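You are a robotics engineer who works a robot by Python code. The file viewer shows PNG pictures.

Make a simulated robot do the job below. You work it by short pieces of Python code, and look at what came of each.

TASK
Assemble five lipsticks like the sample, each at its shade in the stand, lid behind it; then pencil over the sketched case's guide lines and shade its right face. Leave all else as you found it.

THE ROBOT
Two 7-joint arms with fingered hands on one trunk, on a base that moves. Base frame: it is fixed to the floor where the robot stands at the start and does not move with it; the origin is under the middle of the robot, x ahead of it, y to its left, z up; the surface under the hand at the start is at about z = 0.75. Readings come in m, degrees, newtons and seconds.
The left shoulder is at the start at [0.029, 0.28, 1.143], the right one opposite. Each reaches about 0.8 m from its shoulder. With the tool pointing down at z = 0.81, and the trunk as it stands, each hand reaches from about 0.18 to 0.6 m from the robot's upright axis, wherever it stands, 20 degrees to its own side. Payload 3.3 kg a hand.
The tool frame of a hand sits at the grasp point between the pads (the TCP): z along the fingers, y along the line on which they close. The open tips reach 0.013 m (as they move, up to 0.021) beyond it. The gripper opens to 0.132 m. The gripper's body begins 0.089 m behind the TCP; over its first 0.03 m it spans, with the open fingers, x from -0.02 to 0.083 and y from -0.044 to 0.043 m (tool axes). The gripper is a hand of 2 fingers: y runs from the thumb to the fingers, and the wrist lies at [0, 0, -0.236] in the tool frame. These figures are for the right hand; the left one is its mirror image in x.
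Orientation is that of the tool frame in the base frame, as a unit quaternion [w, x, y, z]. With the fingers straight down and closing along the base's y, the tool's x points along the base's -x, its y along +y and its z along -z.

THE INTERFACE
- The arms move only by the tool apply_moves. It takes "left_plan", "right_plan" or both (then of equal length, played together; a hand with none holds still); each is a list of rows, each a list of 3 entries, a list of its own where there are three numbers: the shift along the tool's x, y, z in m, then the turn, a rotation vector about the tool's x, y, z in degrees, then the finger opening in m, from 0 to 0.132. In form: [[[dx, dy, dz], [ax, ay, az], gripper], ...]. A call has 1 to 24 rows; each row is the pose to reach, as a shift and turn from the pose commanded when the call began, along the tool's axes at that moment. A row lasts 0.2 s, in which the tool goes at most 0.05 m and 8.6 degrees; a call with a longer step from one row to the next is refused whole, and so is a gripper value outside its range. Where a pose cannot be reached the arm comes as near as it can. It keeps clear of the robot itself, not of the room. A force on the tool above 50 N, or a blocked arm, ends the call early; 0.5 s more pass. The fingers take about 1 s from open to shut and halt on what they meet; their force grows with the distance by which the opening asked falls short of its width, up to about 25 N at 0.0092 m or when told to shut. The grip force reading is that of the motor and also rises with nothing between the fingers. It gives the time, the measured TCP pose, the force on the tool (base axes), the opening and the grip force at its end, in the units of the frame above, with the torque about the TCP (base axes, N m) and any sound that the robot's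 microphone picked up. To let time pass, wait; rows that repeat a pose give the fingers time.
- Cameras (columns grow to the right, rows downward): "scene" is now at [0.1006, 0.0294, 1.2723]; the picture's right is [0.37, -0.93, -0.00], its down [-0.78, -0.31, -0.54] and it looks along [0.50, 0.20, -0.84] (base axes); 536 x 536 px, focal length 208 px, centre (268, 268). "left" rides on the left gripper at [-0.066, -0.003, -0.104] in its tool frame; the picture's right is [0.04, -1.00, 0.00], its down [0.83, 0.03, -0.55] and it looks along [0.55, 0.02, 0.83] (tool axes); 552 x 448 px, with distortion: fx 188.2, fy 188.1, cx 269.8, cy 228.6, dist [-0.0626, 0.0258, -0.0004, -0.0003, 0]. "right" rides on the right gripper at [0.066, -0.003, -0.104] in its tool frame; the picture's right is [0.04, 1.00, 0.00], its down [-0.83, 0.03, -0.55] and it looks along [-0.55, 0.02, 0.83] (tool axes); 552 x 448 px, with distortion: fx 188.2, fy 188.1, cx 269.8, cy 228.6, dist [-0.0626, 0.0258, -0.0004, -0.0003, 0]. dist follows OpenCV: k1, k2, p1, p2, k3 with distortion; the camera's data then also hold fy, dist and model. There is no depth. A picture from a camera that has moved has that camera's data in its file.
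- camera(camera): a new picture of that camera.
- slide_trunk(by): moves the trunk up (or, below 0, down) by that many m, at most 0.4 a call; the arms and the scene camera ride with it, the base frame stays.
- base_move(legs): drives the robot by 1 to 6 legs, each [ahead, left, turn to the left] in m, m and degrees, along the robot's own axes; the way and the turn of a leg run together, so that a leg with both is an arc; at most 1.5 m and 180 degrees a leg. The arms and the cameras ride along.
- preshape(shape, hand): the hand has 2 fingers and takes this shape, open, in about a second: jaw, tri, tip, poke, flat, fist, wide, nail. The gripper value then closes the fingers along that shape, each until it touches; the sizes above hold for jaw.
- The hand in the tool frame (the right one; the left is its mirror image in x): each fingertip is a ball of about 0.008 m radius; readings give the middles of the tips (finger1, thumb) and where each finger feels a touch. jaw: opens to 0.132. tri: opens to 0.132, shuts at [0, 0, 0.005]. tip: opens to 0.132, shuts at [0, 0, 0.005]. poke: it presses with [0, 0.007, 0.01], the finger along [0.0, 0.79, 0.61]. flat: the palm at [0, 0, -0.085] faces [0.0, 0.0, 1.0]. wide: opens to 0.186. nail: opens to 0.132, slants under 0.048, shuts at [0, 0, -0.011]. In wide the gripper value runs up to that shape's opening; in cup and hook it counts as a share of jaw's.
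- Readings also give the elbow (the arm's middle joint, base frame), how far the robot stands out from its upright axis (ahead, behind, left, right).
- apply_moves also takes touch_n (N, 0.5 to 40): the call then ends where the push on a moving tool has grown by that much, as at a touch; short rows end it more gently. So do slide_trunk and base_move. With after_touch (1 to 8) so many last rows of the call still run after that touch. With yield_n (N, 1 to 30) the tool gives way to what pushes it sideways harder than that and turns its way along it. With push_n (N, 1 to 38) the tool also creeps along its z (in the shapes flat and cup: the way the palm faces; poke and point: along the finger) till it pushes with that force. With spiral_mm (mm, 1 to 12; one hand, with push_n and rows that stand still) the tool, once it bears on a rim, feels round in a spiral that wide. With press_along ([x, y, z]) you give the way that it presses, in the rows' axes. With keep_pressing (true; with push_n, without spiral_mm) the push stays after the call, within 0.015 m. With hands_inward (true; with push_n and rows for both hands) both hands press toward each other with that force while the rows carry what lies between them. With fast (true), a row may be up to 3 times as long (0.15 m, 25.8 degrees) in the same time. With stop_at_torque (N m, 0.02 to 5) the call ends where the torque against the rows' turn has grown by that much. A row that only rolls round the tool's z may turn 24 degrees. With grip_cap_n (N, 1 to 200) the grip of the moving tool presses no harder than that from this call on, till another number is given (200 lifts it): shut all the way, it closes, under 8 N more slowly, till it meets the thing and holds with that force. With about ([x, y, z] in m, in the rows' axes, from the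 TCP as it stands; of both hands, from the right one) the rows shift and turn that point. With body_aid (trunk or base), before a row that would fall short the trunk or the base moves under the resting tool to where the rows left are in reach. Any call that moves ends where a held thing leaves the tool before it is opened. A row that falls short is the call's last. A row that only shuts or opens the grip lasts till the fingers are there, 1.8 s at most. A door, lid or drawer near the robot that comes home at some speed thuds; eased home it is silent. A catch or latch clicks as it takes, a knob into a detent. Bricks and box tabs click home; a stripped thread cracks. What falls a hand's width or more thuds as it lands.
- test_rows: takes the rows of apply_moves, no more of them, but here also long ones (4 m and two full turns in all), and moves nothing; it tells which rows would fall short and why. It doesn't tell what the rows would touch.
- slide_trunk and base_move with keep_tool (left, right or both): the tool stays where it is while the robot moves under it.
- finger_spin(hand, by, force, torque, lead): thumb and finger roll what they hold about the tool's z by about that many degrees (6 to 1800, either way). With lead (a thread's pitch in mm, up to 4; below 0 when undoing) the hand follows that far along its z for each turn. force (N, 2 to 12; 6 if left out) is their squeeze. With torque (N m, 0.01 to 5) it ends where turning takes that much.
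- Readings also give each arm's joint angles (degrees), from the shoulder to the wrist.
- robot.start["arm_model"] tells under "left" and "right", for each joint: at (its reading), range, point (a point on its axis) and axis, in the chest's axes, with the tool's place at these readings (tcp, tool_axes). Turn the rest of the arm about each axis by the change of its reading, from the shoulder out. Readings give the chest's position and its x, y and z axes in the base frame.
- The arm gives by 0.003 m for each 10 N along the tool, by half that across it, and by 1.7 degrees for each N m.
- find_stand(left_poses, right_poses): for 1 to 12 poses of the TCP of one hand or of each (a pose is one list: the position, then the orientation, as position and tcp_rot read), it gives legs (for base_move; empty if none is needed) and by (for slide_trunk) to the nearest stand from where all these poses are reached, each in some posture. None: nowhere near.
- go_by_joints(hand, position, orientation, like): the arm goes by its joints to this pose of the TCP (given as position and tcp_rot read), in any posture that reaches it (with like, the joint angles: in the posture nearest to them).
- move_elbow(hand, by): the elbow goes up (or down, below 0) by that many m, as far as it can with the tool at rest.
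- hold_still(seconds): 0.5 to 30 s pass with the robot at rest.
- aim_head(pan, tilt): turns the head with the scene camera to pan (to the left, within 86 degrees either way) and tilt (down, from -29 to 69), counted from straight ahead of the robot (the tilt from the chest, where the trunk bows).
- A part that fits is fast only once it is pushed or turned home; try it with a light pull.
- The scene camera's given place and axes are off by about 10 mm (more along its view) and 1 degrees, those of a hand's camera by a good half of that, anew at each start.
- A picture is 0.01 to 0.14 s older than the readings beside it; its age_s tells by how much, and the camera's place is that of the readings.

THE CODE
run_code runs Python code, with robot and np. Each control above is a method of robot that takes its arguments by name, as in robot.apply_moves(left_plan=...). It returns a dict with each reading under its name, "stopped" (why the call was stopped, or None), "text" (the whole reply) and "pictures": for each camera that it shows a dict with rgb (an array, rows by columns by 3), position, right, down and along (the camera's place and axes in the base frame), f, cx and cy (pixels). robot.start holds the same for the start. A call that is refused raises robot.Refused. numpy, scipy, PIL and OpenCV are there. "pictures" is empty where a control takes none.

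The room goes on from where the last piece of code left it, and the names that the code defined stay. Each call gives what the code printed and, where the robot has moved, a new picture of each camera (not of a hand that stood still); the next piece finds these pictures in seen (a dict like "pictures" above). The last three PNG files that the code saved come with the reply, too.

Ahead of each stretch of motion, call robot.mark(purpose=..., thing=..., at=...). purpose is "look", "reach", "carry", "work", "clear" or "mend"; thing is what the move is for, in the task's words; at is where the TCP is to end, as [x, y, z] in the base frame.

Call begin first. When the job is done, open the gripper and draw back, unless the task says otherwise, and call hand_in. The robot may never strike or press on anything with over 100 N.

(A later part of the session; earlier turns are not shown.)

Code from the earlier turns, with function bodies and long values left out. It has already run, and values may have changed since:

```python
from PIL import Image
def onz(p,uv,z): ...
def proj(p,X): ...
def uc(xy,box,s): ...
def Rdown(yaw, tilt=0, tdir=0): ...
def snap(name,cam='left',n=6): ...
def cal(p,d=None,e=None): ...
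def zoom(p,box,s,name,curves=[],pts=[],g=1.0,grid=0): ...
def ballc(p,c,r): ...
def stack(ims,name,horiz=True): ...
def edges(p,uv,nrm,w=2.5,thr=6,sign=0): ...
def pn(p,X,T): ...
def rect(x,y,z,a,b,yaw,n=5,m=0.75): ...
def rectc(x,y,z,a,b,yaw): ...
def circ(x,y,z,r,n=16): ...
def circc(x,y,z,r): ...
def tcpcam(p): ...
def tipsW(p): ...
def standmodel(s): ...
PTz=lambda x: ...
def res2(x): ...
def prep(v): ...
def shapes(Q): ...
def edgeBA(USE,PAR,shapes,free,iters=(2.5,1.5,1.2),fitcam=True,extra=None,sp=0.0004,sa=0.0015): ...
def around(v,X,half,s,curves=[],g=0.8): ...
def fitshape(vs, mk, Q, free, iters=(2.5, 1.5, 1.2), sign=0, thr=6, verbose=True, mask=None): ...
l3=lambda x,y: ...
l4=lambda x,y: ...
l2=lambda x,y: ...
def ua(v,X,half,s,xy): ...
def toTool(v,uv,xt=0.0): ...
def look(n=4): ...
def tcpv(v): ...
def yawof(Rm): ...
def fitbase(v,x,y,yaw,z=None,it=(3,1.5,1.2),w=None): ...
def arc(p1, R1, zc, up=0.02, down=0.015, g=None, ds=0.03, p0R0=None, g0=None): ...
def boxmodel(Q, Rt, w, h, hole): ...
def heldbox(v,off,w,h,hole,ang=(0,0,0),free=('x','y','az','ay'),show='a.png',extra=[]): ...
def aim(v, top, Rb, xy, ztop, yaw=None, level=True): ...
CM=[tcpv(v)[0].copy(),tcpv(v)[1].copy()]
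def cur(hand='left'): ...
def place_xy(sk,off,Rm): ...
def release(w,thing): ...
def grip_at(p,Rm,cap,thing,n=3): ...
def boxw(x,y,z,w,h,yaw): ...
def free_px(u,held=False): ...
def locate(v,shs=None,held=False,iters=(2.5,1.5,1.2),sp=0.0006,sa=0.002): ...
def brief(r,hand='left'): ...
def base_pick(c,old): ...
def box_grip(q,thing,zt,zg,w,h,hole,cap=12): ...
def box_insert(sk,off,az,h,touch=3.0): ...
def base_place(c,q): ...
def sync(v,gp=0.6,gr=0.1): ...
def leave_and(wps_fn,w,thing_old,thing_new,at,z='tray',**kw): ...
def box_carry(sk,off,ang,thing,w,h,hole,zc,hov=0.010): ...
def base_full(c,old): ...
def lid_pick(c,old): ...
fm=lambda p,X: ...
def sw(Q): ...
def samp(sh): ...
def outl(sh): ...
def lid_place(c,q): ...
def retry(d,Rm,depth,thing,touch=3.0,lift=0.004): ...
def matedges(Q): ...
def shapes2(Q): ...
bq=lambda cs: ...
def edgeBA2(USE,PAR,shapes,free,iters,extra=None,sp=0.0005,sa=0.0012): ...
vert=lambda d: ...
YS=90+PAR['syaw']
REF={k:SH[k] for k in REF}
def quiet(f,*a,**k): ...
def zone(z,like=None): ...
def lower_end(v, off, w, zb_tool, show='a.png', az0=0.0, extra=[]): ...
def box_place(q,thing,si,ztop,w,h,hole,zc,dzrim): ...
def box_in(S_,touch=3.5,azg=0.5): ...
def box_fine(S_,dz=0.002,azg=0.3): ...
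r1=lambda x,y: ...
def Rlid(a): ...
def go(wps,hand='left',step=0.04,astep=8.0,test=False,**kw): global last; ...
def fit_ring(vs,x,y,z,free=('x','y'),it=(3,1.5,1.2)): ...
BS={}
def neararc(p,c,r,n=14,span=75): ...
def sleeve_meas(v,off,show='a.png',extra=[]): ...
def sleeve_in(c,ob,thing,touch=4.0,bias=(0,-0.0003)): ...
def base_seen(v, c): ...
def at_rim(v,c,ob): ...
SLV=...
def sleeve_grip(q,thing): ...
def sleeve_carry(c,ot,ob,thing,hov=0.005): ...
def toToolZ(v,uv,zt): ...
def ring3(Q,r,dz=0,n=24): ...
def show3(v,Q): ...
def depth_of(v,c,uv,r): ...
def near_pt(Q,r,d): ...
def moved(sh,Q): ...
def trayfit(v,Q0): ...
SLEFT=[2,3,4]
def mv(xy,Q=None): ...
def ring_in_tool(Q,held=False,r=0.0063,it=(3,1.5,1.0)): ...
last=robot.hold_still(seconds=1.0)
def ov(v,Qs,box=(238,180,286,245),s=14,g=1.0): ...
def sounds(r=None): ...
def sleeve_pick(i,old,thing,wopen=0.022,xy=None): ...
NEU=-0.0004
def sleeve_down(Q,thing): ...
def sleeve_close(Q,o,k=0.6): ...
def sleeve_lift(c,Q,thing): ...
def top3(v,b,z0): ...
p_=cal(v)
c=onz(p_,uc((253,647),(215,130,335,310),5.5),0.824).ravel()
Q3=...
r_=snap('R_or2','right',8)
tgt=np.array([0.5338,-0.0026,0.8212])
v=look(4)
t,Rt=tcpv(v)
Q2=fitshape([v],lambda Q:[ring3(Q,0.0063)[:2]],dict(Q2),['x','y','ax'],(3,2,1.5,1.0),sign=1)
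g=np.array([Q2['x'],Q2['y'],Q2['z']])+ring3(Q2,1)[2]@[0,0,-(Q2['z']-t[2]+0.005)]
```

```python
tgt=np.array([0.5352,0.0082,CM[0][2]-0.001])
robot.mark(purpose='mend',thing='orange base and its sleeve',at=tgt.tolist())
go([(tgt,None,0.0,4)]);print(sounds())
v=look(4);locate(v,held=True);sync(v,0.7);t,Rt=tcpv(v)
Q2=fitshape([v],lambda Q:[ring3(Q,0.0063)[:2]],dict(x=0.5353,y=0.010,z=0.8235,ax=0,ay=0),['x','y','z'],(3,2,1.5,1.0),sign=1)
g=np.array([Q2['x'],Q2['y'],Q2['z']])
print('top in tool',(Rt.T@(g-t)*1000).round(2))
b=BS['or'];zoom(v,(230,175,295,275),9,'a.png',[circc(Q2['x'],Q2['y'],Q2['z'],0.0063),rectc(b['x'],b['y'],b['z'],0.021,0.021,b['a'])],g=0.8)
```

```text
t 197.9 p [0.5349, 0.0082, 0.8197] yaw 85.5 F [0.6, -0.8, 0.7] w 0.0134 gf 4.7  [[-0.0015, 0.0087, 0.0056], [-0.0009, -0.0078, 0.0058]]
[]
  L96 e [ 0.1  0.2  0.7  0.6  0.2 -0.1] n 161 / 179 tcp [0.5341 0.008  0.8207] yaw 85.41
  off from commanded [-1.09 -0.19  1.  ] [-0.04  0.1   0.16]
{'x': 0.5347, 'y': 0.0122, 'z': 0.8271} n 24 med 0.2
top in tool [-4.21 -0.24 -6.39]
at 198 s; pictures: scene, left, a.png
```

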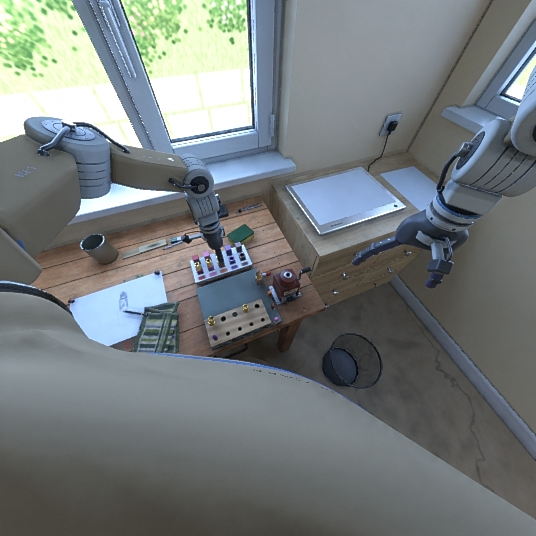

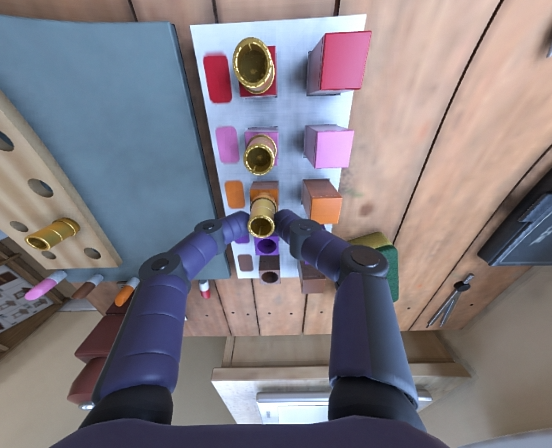

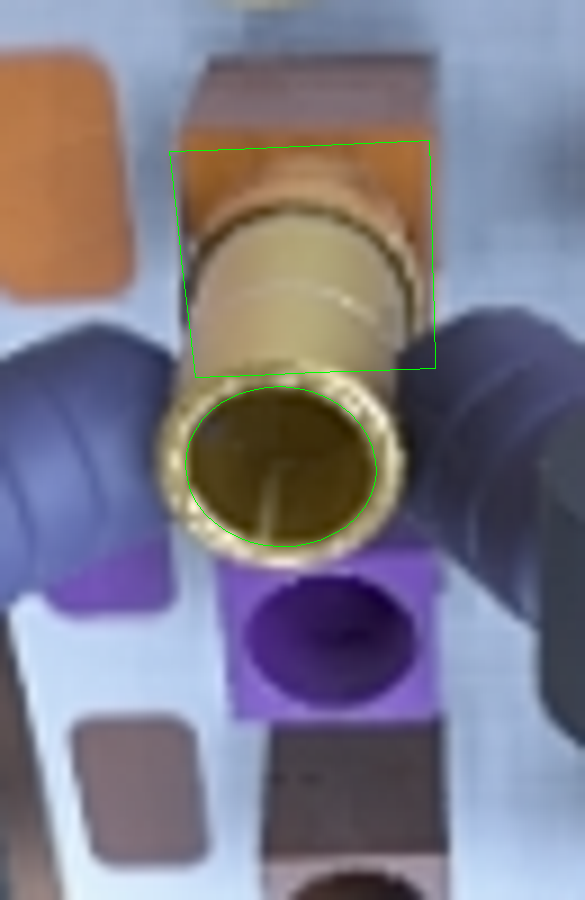

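```python
p0=CM[0].copy();b=BS['or'];tgt=np.array([b['x'],b['y'],0.8435])
robot.mark(purpose='reach',thing='gold sleeve in the orange base',at=tgt.tolist())
go([(p0+[0,0.0005,0],None,0.021),(np.r_[tgt[:2],0.835],None,0.021),(tgt,None,0.021)]);print(sounds())
v=look(4);locate(v,held=True);sync(v,0.7);t,Rt=tcpv(v)
Q2=fitshape([v],lambda Q:[ring3(Q,0.0063)[:2]],dict(x=0.5353,y=0.010,z=0.825,ax=0,ay=0),['x','y','z'],(3,2,1.5,1.0),sign=1)
zoom(v,(230,160,295,260),9,'a.png',[circc(Q2['x'],Q2['y'],Q2['z'],0.0063),rectc(b['x'],b['y'],b['z'],0.021,0.021,b['a'])],g=0.8)
```

```text
t 199.5 p [0.5336, 0.0121, 0.8435] yaw 85.5 F [0.0, 0.0, -0.3] w 0.0207 gf 0.0  
[]
  L97 e [ 0.9 -0.4  0.3  0.1  0.6 -0.1] n 174 / 188 tcp [0.5348 0.0112 0.8436] yaw 85.45
  off from commanded [-0.39  1.08  0.09] [-0.09  0.04  0.18]
{'x': 0.534, 'y': 0.0052, 'z': 0.8232} n 24 med 0.2
at 200 s; pictures: scene, left, a.png
```

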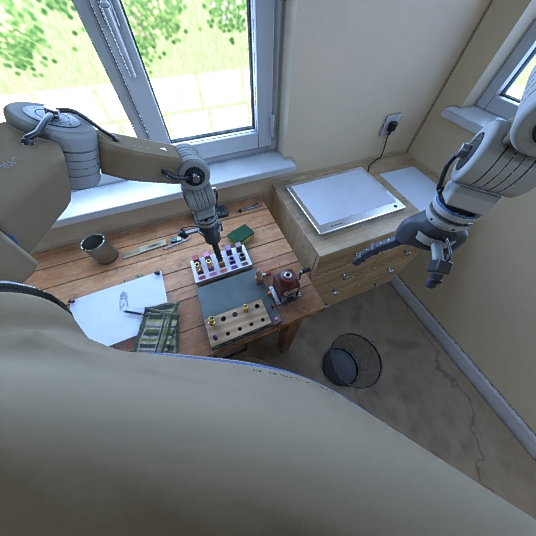

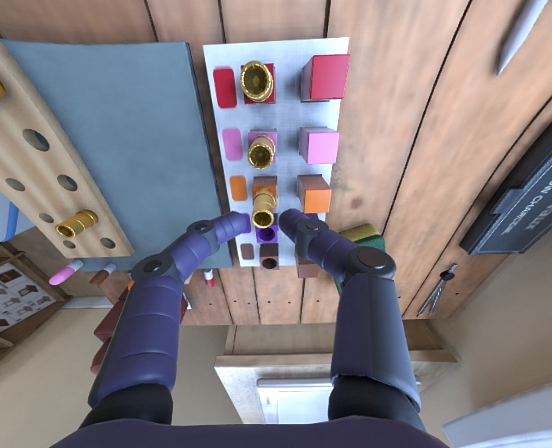

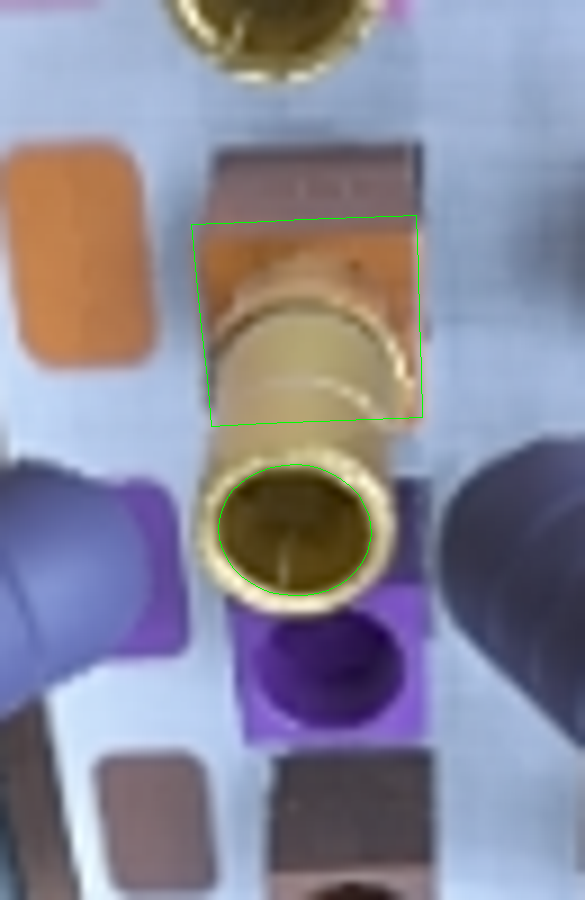

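```python
robot.mark(purpose='work',thing='gold sleeve into the orange base',at=[0.535,0.009,0.8315])
go([(np.array([0.5342,0.0058,0.8415]),None,0.0,2)],grip_cap_n=10)
print(last['left_fingertips'])
v=look(4);locate(v,held=True);sync(v,0.7);t,Rt=tcpv(v)
zoom(v,(230,160,295,260),9,'a.png',[circc(0.534,0.0058,0.8244,0.0063)],g=0.8)
```

```text
t 200.4 p [0.534, 0.0054, 0.8408] yaw 85.5 F [-0.8, 0.5, 0.1] w 0.0016 gf 0.1  
[[0.0, 0.0086, 0.0052], [-0.0005, -0.0094, 0.0046]]
  L98 e [ 0.2 -0.2  0.1  1.1  0.4 -0.4] n 162 / 174 tcp [0.5343 0.0058 0.8413] yaw 85.45
  off from commanded [ 0.15 -0.02 -0.25] [-0.04  0.11  0.17]
at 200 s; pictures: scene, left, a.png
```

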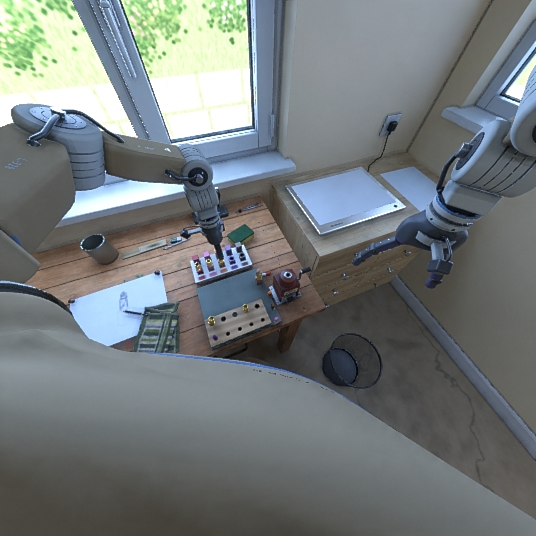

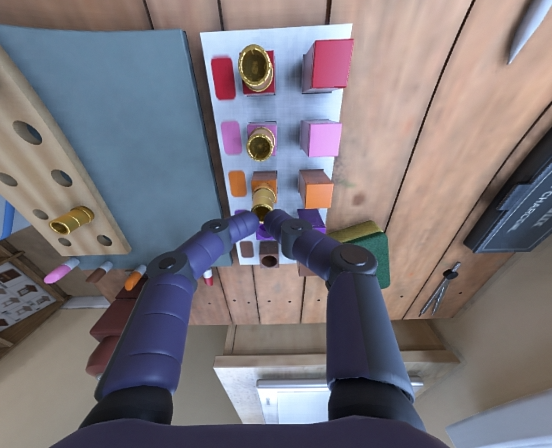

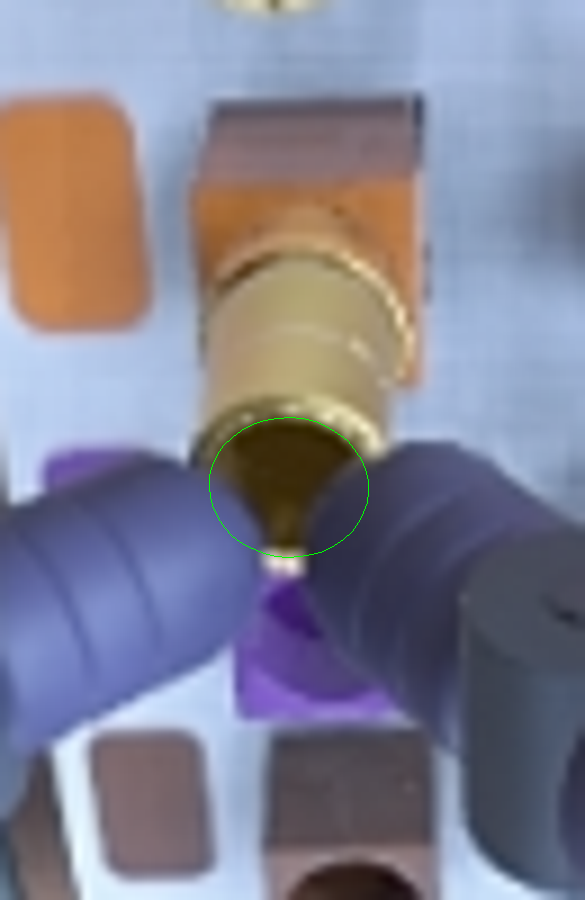

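```python
go([(np.array([0.5343,0.0062,0.837]),None,0.0),(np.array([0.5349,0.0086,0.832]),None,0.0,2),(np.array([0.535,0.009,0.8265]),None,0.0,3)],touch_n=12);print(sounds())
v=look(4);locate(v,held=True);t,Rt=tcpv(v);print(CM[0])
zoom(v,(230,160,295,260),9,'a.png',[rectc(b['x'],b['y'],b['z'],0.021,0.021,b['a'])],g=0.8)
```

```text
t 202.3 p [0.5356, 0.0078, 0.8317] yaw 85.5 F [0.8, -0.2, 2.0] w 0.0003 gf 10.0 STOP stopped in row 6 (left hand): the force on the tool changed by as much as w 
    >> heard: snap
['heard: snap']
  L99 e [ 0.6 -0.4 -0.   0.7  1.  -0.5] n 162 / 177 tcp [0.5357 0.0075 0.8319] yaw 85.41
[0.5349 0.0086 0.8317]
at 202 s; pictures: scene, left, a.png
```

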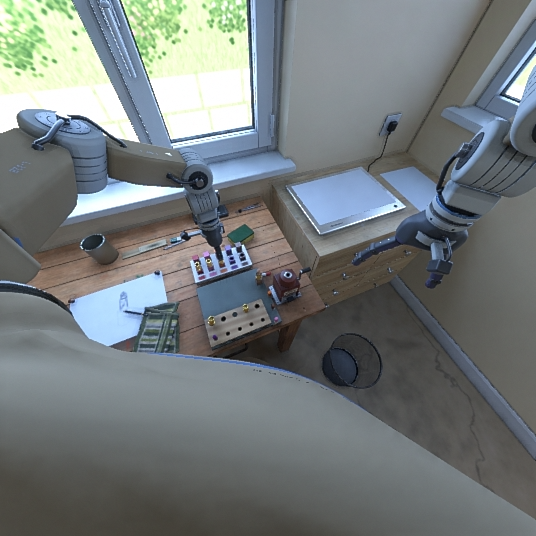

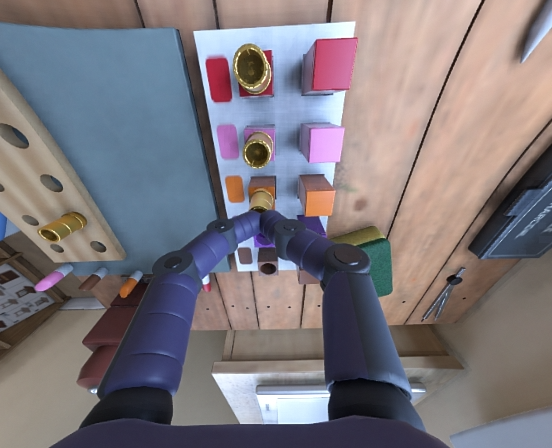

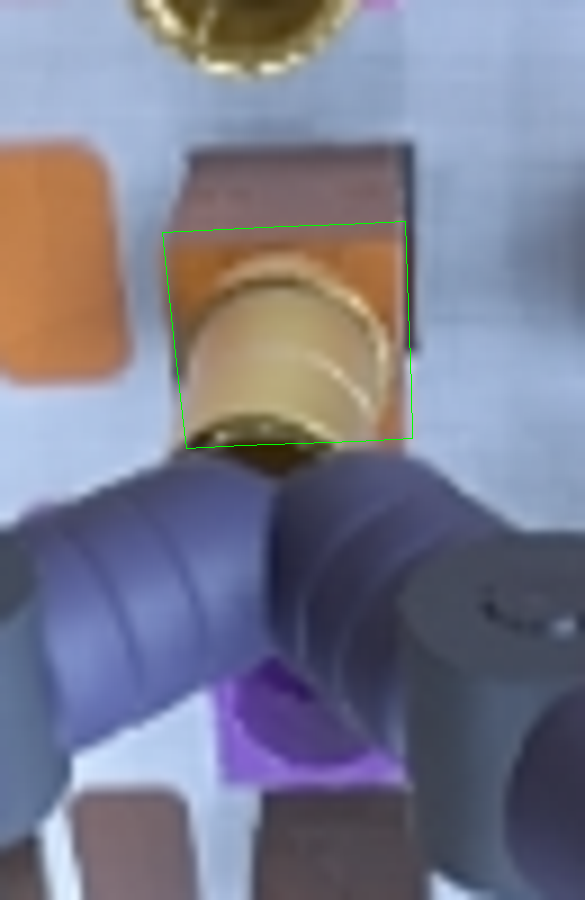

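```python
SLEFT.remove(3)
xy=mv((SLV[4]['x'],SLV[4]['y']));zt=0.7976;Rm=Rdown(YS);tgt=place_xy(xy,(NEU,0.0002),Rm)+[0,0,zt-0.0022]
robot.mark(purpose='reach',thing='gold sleeve for the purple lipstick',at=tgt.tolist())
go(arc(tgt+[0,0,0.032],Rm,0.848,up=0.008,down=0.01,g=0.022)+[(tgt+[0,0,0.018],Rm,None,3)],grip_cap_n=5)
v=look();locate(v);sync(v,0.5)
q=fit_ring([v],xy[0],xy[1],zt,('x','y'));print('moved',np.hypot(q['x']-xy[0],q['y']-xy[1]))
zoom(v,(150,110,370,300),4.5,'b.png',[circc(q['x'],q['y'],zt,0.0063)]);Q=dict(x=q['x'],y=q['y'],z=zt,ax=0,ay=0)
```

```text
t 204.8 p [0.3385, 0.0003, 0.8111] yaw 85.5 F [-0.2, 0.2, -0.2] w 0.021 gf 0.1  
  L100 e [-0.2  0.4  0.4 -1.1 -1.2  2. ] n 197 / 213 tcp [0.337  0.0003 0.8128] yaw 85.41
  off from commanded [-0.39  0.19 -0.56] [-0.06  0.11  0.12]
{'x': 0.3369, 'y': 0.0005} n 24 med 0.29
moved 0.0003289744703108494
at 205 s; pictures: scene, left, b.png
```

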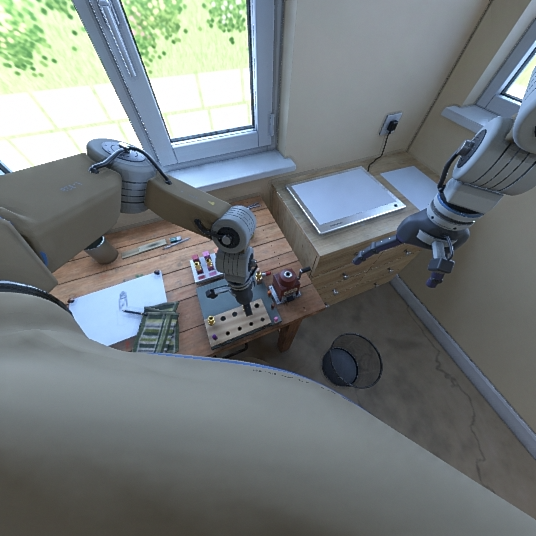

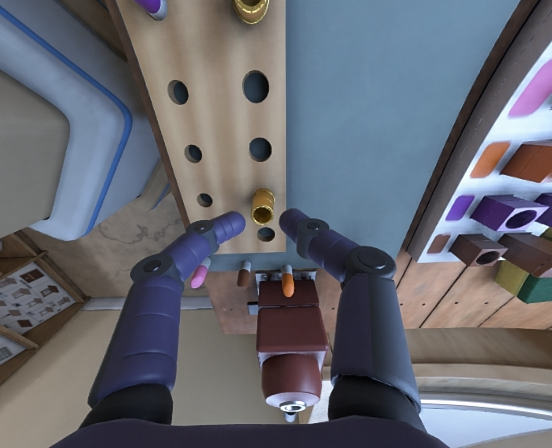

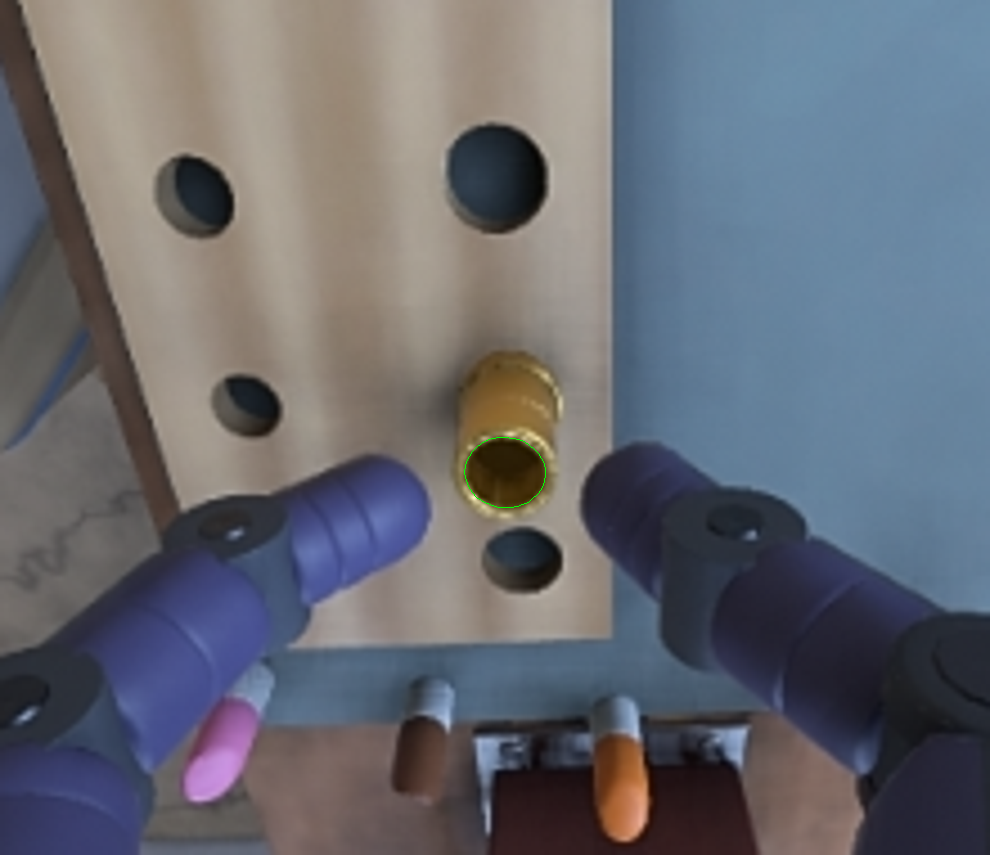

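```python
v,Q,o=sleeve_down(Q,'gold sleeve for the purple lipstick')
zoom(v,(190,250,340,350),7,'b.png',g=0.85);VB1=v
```

```text
t 205.9 p [0.3371, -0.0011, 0.7935] yaw 85.5 F [-0.1, -0.1, -0.4] w 0.021 gf 0.0  
  L101 e [ 0.   0.4  0.5 -0.   0.1 -0.1] n 166 / 174 tcp [ 0.3368 -0.0009  0.7946] yaw 85.49
  off from commanded [-0.32 -1.   -0.82] [-0.08  0.06  0.19]
{'x': 0.3368, 'y': 0.0005} n 24 med 0.16
ring in tool [-1.46  0.12 -3.02] tips [[-0.0004, 0.0185, 0.0055], [-0.0002, -0.0188, 0.0051]]
at 206 s; pictures: scene, left, b.png
```

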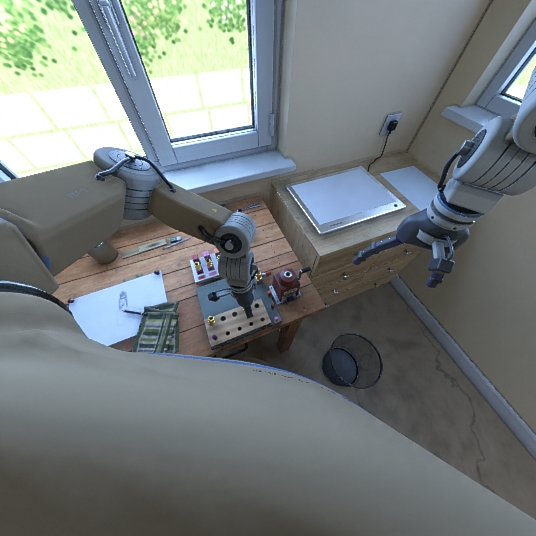

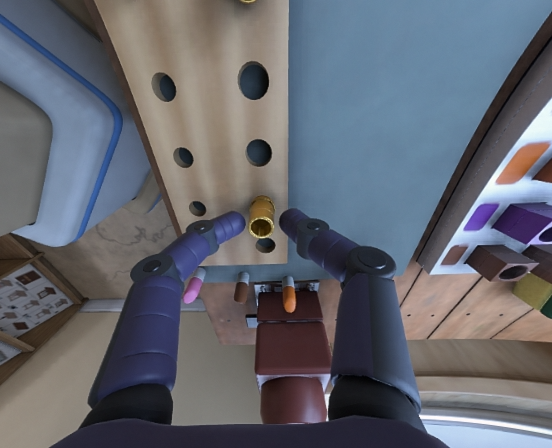

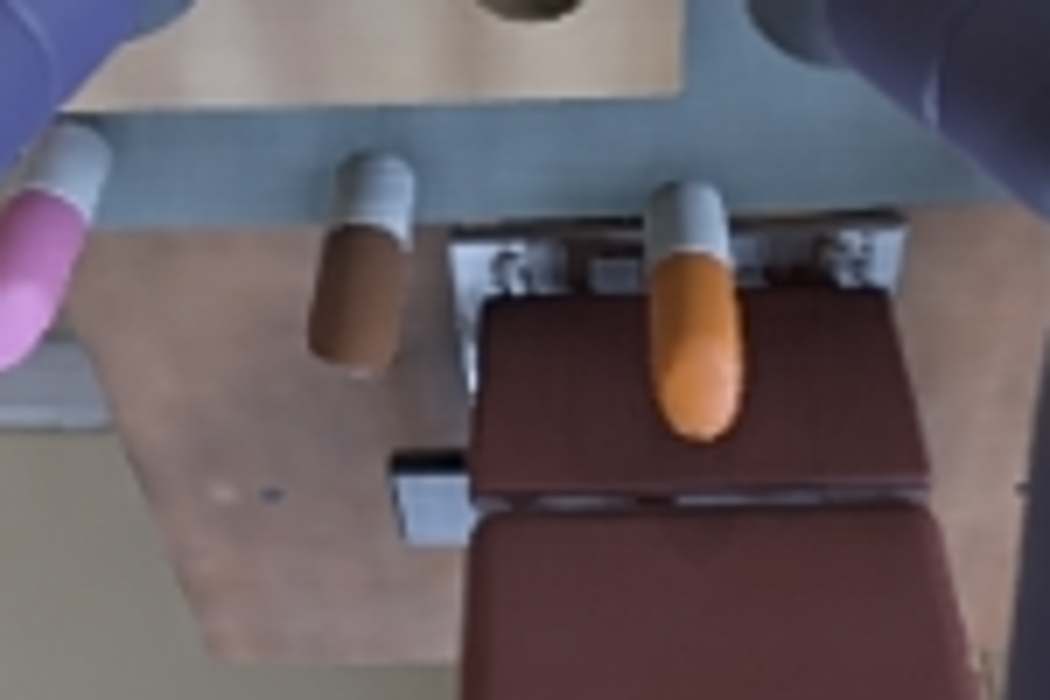

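```python
v,Q,o=sleeve_close(Q,o,k=1.0)
zoom(v,(225,165,300,250),11,'a.png',[circc(Q['x'],Q['y'],Q['z'],0.0063)],g=0.85)
```

```text
t 207.3 p [0.3372, 0.0018, 0.7941] yaw 85.5 F [-0.8, -0.2, 0.3] w 0.0122 gf 5.0  [[0.0012, 0.0079, 0.0057], [0.0002, -0.0079, 0.0052]]
  L102 e [ 0.1  0.3 -0.5  0.5  0.5  0.5] n 151 / 161 tcp [0.3368 0.0011 0.7939] yaw 85.41
  off from commanded [-0.25  0.66 -0.93] [-0.08  0.09  0.1 ]
{'x': 0.3371, 'y': 0.0011} n 24 med 0.13
ring in tool [-0.   -0.27 -3.7 ] tips [[0.0002, 0.0136, 0.0044], [0.0003, -0.0149, 0.0047]]
at 207 s; pictures: scene, left, a.png
```

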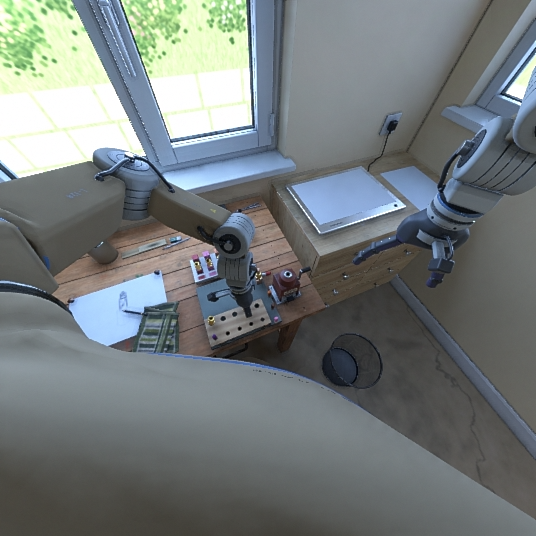

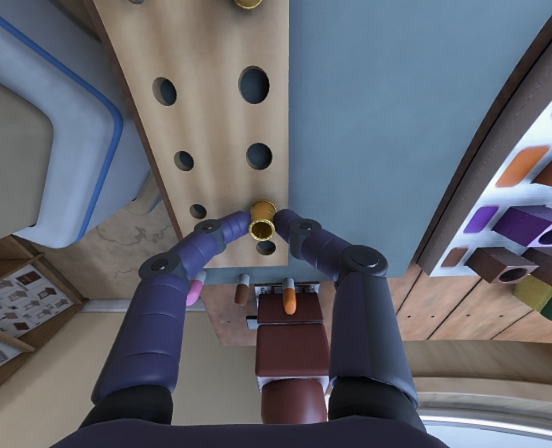

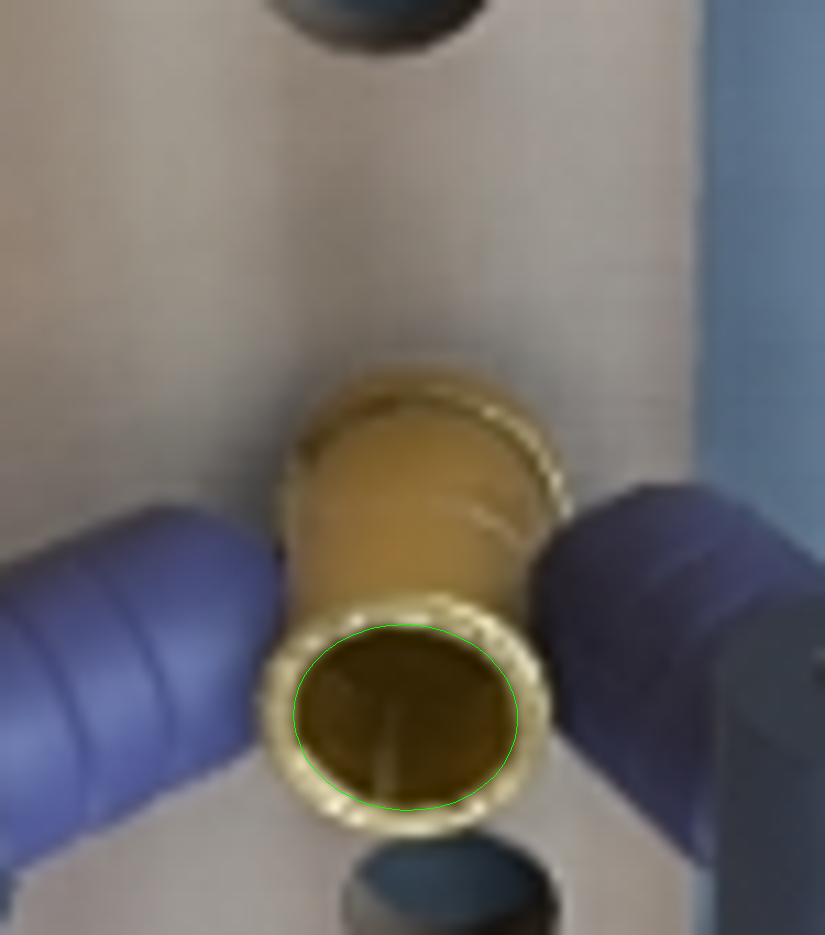

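```python
ot=o.copy();ob0=np.array([0.0003,-0.0002,ot[2]+0.039])
v,ot,ob=sleeve_carry('pu',ot,ob0,'gold sleeve for the purple lipstick')
```

```text
t 210.9 p [0.5335, -0.0309, 0.8322] yaw 85.4 F [-0.3, -0.4, -0.3] w 0.011 gf 2.7  [[0.0005, 0.0079, 0.0049], [0.0, -0.0081, 0.0053]]
  L103 e [-0.2  0.1 -0.2  0.3  0.2  0.4] n 89 / 98 tcp [ 0.533  -0.0305  0.8319] yaw 85.37
  off from commanded [ 1.34 -0.37  0.22] [0.27 0.05 0.09]
{'x': 0.5332, 'y': -0.0304} n 20 med 0.06
top in tool [-0.08 -0.36 -3.7 ] bottom [ 0.   -0.21 35.3 ]
bottom err [ 1.32 -0.3 ]
at 211 s; pictures: scene, left, a.png
```

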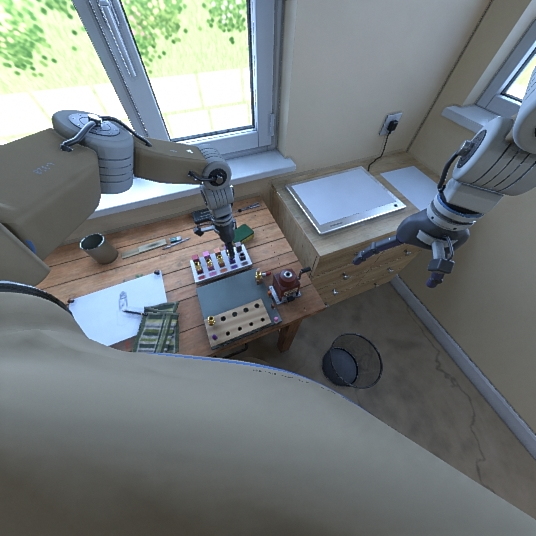

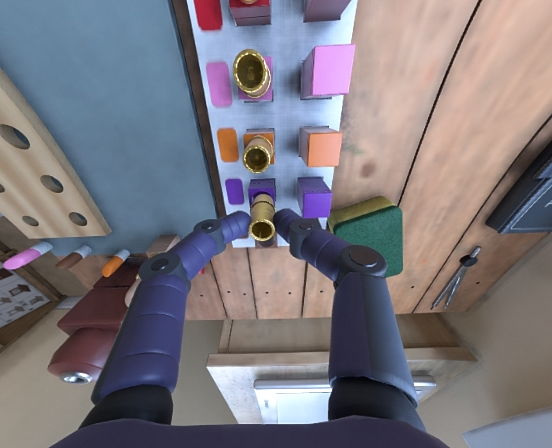

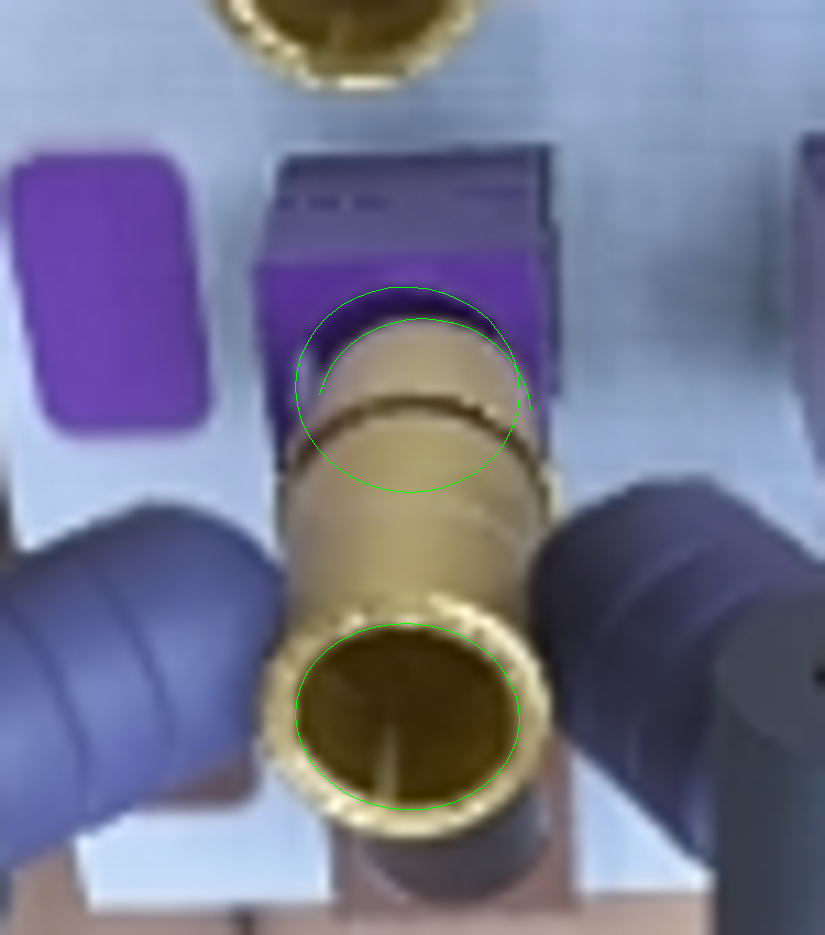

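```python
def sleeve_start(c,ob,thing,bias=(0,0.0),dep=0.0055):
    b=BS[c];Rm=CM[1];pp=place_xy((b['x']+bias[0],b['y']+bias[1]),ob,Rm);z0=CM[0][2];zf=b['z']+ob[2]-0.0135
    print('correction',((pp[:2]-CM[0][:2])*1000).round(2))
    robot.mark(purpose='work',thing=thing,at=[pp[0],pp[1],zf])
    go([(pp+[0,0,z0-0.0005],Rm,None),(pp+[0,0,b['z']+ob[2]-dep],Rm,None,4)],touch_n=2.5)
    REF.pop('B'+c,None);REF.pop('C'+c,None)
    v=look();locate(v,held=True);sync(v,0.7);t,Rt=tcpv(v)
    c_=t+Rt@ot;q=fit_ring([v],c_[0],c_[1],c_[2],('x','y'),(3,1.5,1.0));top=np.array([q['x'],q['y'],q['z']])
    print('depth %.1f'%((b['z']-(t+Rt@ob)[2])*1000),'top vs hole',((top[:2]-[b['x'],b['y']])*1000).round(2),'top in tool',(Rt.T@(top-t)*1000).round(2))
    zoom(v,(225,165,300,250),11,'c.png',[circc(b['x'],b['y'],b['z'],b['r']),circc(*top,0.0063)],g=0.85);return v,top
v,top=sleeve_start('pu',ob,'gold sleeve into the purple base',bias=(-0.0002,0))
```

```text
correction [-0.95  0.3 ]
t 212.2 p [0.5314, -0.0299, 0.8236] yaw 85.4 F [-0.6, -0.5, 2.8] w 0.0111 gf 3.1  [[0.0017, 0.0078, 0.0057], [-0.0002, -0.0075, 0.0045]]
  L104 e [-0.   0.3  0.1  0.5  0.8  0.2] n 88 / 95 tcp [ 0.531  -0.03    0.8237] yaw 85.36
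  off from commanded [-0.44  0.03  1.46] [ 0.12 -0.01  0.07]
{'x': 0.5313, 'y': -0.0304} n 24 med 0.23
depth 4.0 top vs hole [-0.58 -0.33] top in tool [ 0.35 -0.31 -3.7 ]
at 212 s; pictures: scene, left, c.png
```

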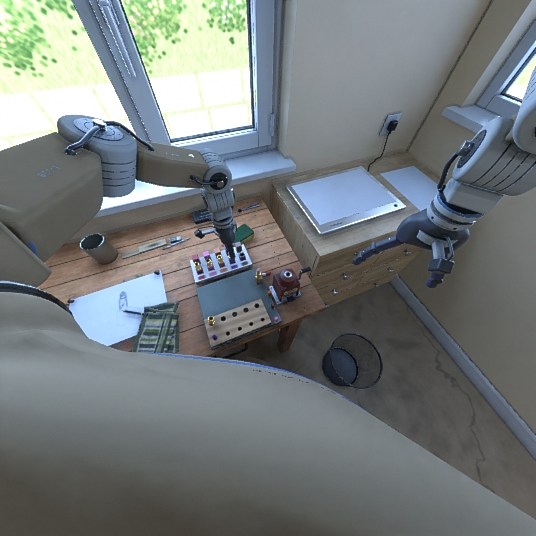

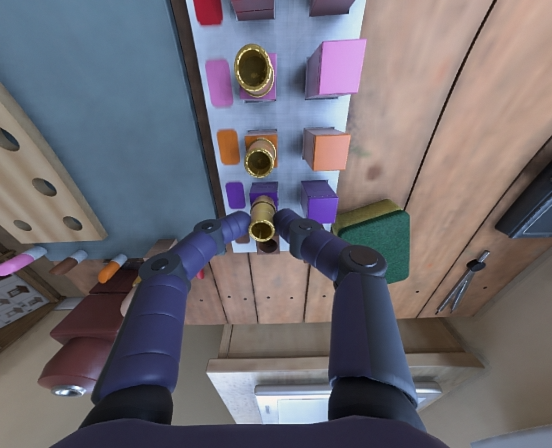

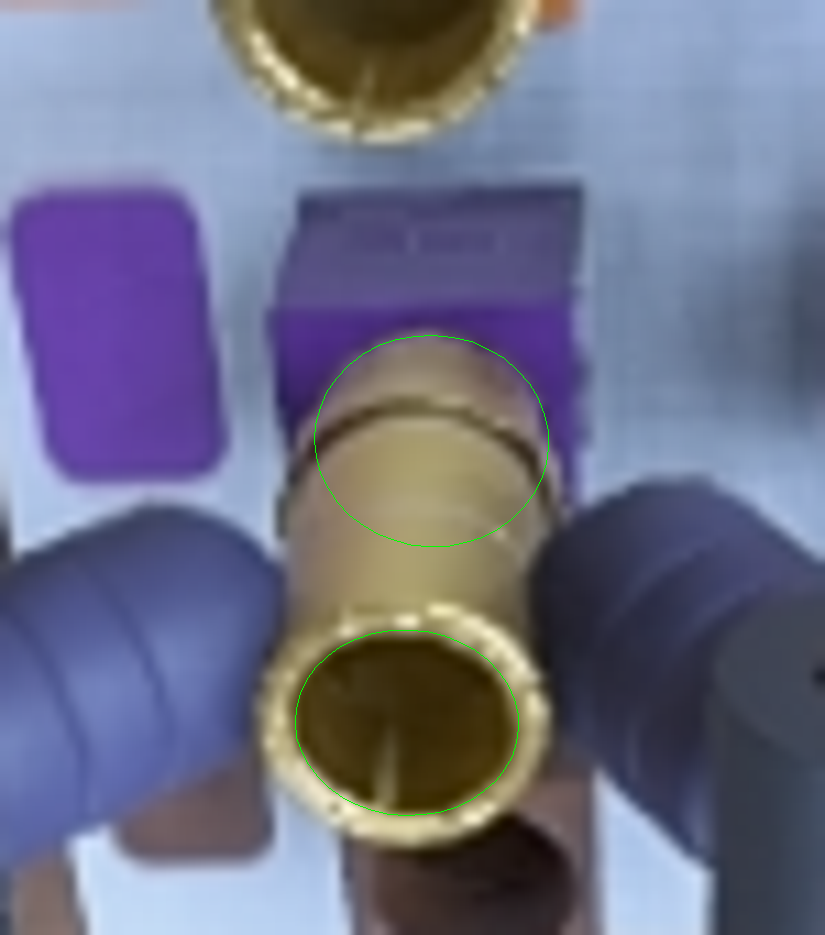

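```python
def sleeve_press(c,top,thing,zend=None):
    b=BS[c];d=np.array([b['x']-top[0],b['y']-top[1],0]);p=CM[0]+d;zend=0.8185+ot[2]-0.005
    robot.mark(purpose='work',thing=thing,at=[p[0],p[1],zend+0.005])
    go([(p+[0,0,0.0005],None,0.0,2),(np.r_[p[:2],zend],None,0.0,6)],touch_n=9,grip_cap_n=12);print(sounds())
    v=look();locate(v,held=True);t,Rt=tcpv(v)
    Q2=fitshape([v],lambda Q:[ring3(Q,0.0063)[:2]],dict(x=b['x'],y=b['y'],z=0.8185,ax=0,ay=0),['x','y','z'],(4,2.5,1.5,1.0),sign=1)
    ov(v,[dict(x=b['x'],y=b['y'],z=0.8185,ax=0,ay=0)],(230,175,295,260),10).save('a.png');return v
v=sleeve_press('pu',top,'gold sleeve into the purple base')
```

```text
t 214.2 p [0.5317, -0.0288, 0.813] yaw 85.5 F [0.2, 1.4, 9.1] w 0.0111 gf 12.1  [[0.0009, 0.0078, 0.0054], [0.0006, -0.0075, 0.005]]
    >> heard: snap
['heard: snap']
  L105 e [ 0.4  0.  -0.  -0.7 -0.6 -0.3] n 95 / 107 tcp [ 0.5319 -0.03    0.813 ] yaw 85.47
{'x': 0.5314, 'y': -0.0319, 'z': 0.8182} n 24 med 0.18
at 214 s; pictures: scene, left, a.png
```

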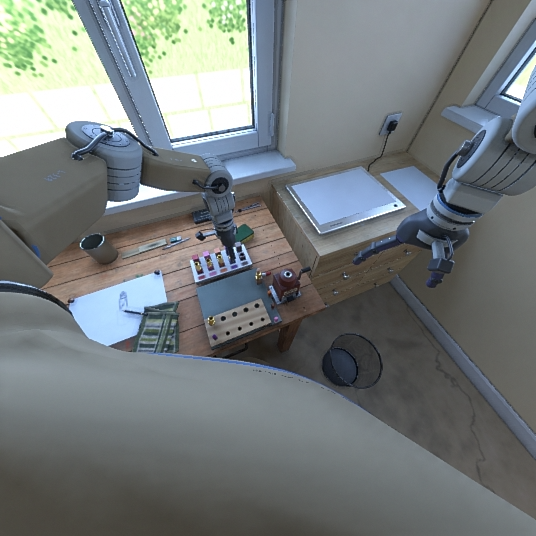

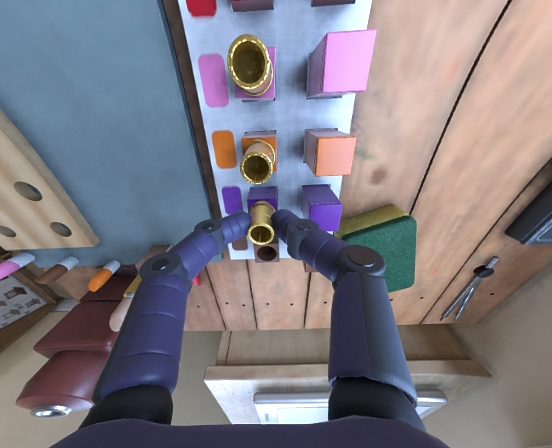

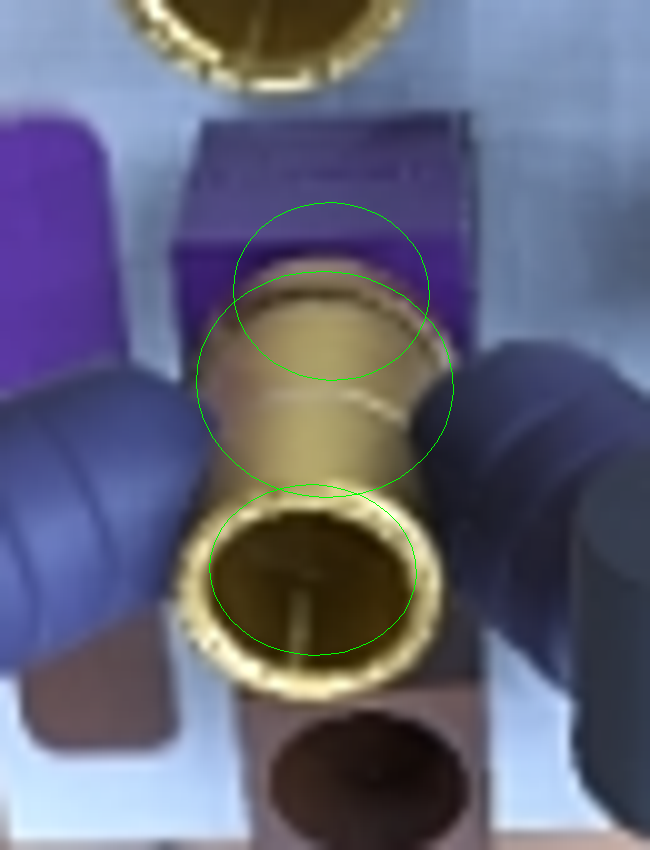

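```python
SLEFT.remove(4)
Q1=fitshape(['L86','L87','L88','L89','L80','L79'],lambda Q:[ring3(Q,0.0063)[:2]],dict(x=0.346,y=0.1066,z=0.7984,ax=13,ay=0),['x','y','z','ax','ay'],(2.5,1.5,1.0),sign=1)
def axis_at(Q,z):
    a=ring3(Q,1)[2][:,2];c=np.array([Q['x'],Q['y'],Q['z']]);return c+a*(z-c[2])/a[2]
print(axis_at(Q1,0.7905),axis_at(Q1,0.7674),axis_at(Q1,0.76),mv((SLV[1]['x'],SLV[1]['y'])))
ims=[]
for k in ['L79','L87']:
    c=proj(cal(k),np.array([[Q1['x'],Q1['y'],Q1['z']]]))[0]
    ims.append(ov(k,[Q1],(c[0]-30,c[1]-50,c[0]+30,c[1]+30),9,0.8))
im=Image.new('RGB',(ims[0].width*2,ims[0].height));[im.paste(a,(i*a.width,0)) for i,a in enumerate(ims)];im.save('a.png')
```

```text
{'x': 0.3476, 'y': 0.1071, 'z': 0.799, 'ax': 12.2258, 'ay': -2.5662} n 141 med 0.19
[0.3479 0.1089 0.7905] [0.349  0.114  0.7674] [0.3493 0.1156 0.76  ] [0.3458 0.1141]
at 214 s; pictures: a.png
```

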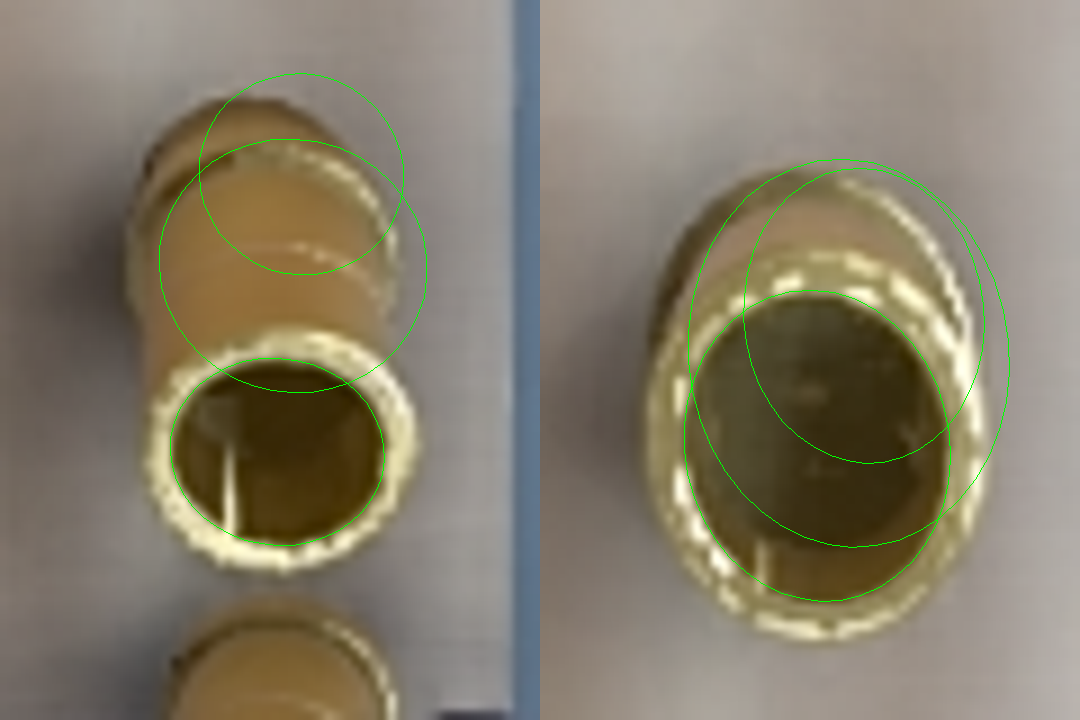

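```python
Q1['ay']=3.0;g=axis_at(Q1,0.791);Rm=Rdown(YS);tgt=place_xy(g[:2],(-0.0006,0),Rm)+[0,0,0.796]
leave_and(lambda:arc(tgt+[0,0,0.034],Rm,0.846,up=0.006,down=0.01)+[(tgt+[0,0,0.02],Rm,None,3)],0.022,'gold sleeve in the purple base','gold sleeve for the brown lipstick',tgt,grip_cap_n=4)
v=look();locate(v);sync(v,0.5)
Q1=fitshape([v],lambda Q:[ring3(Q,0.0063)[:2]],Q1,['x','y'],(3,1.5,1.0),sign=1)
ov(v,[Q1],(230,165,295,255),9,0.8).save('a.png')
```

```text
t 216.1 p [0.5334, -0.0297, 0.8143] yaw 85.4 F [-0.3, 0.0, 0.1] w 0.0204 gf 0.1  
t 219.0 p [0.349, 0.1081, 0.8153] yaw 85.4 F [-0.3, -0.9, -0.3] w 0.0206 gf 0.1  
  L106 e [-0.   0.7  0.1  1.   0.9  0.9] n 170 / 184 tcp [0.3484 0.1083 0.8156] yaw 85.37
  off from commanded [ 1.27  0.11 -0.39] [ 0.21 -0.09  0.09]
{'x': 0.3477, 'y': 0.1081} n 24 med 0.14
at 219 s; pictures: scene, left, a.png
```

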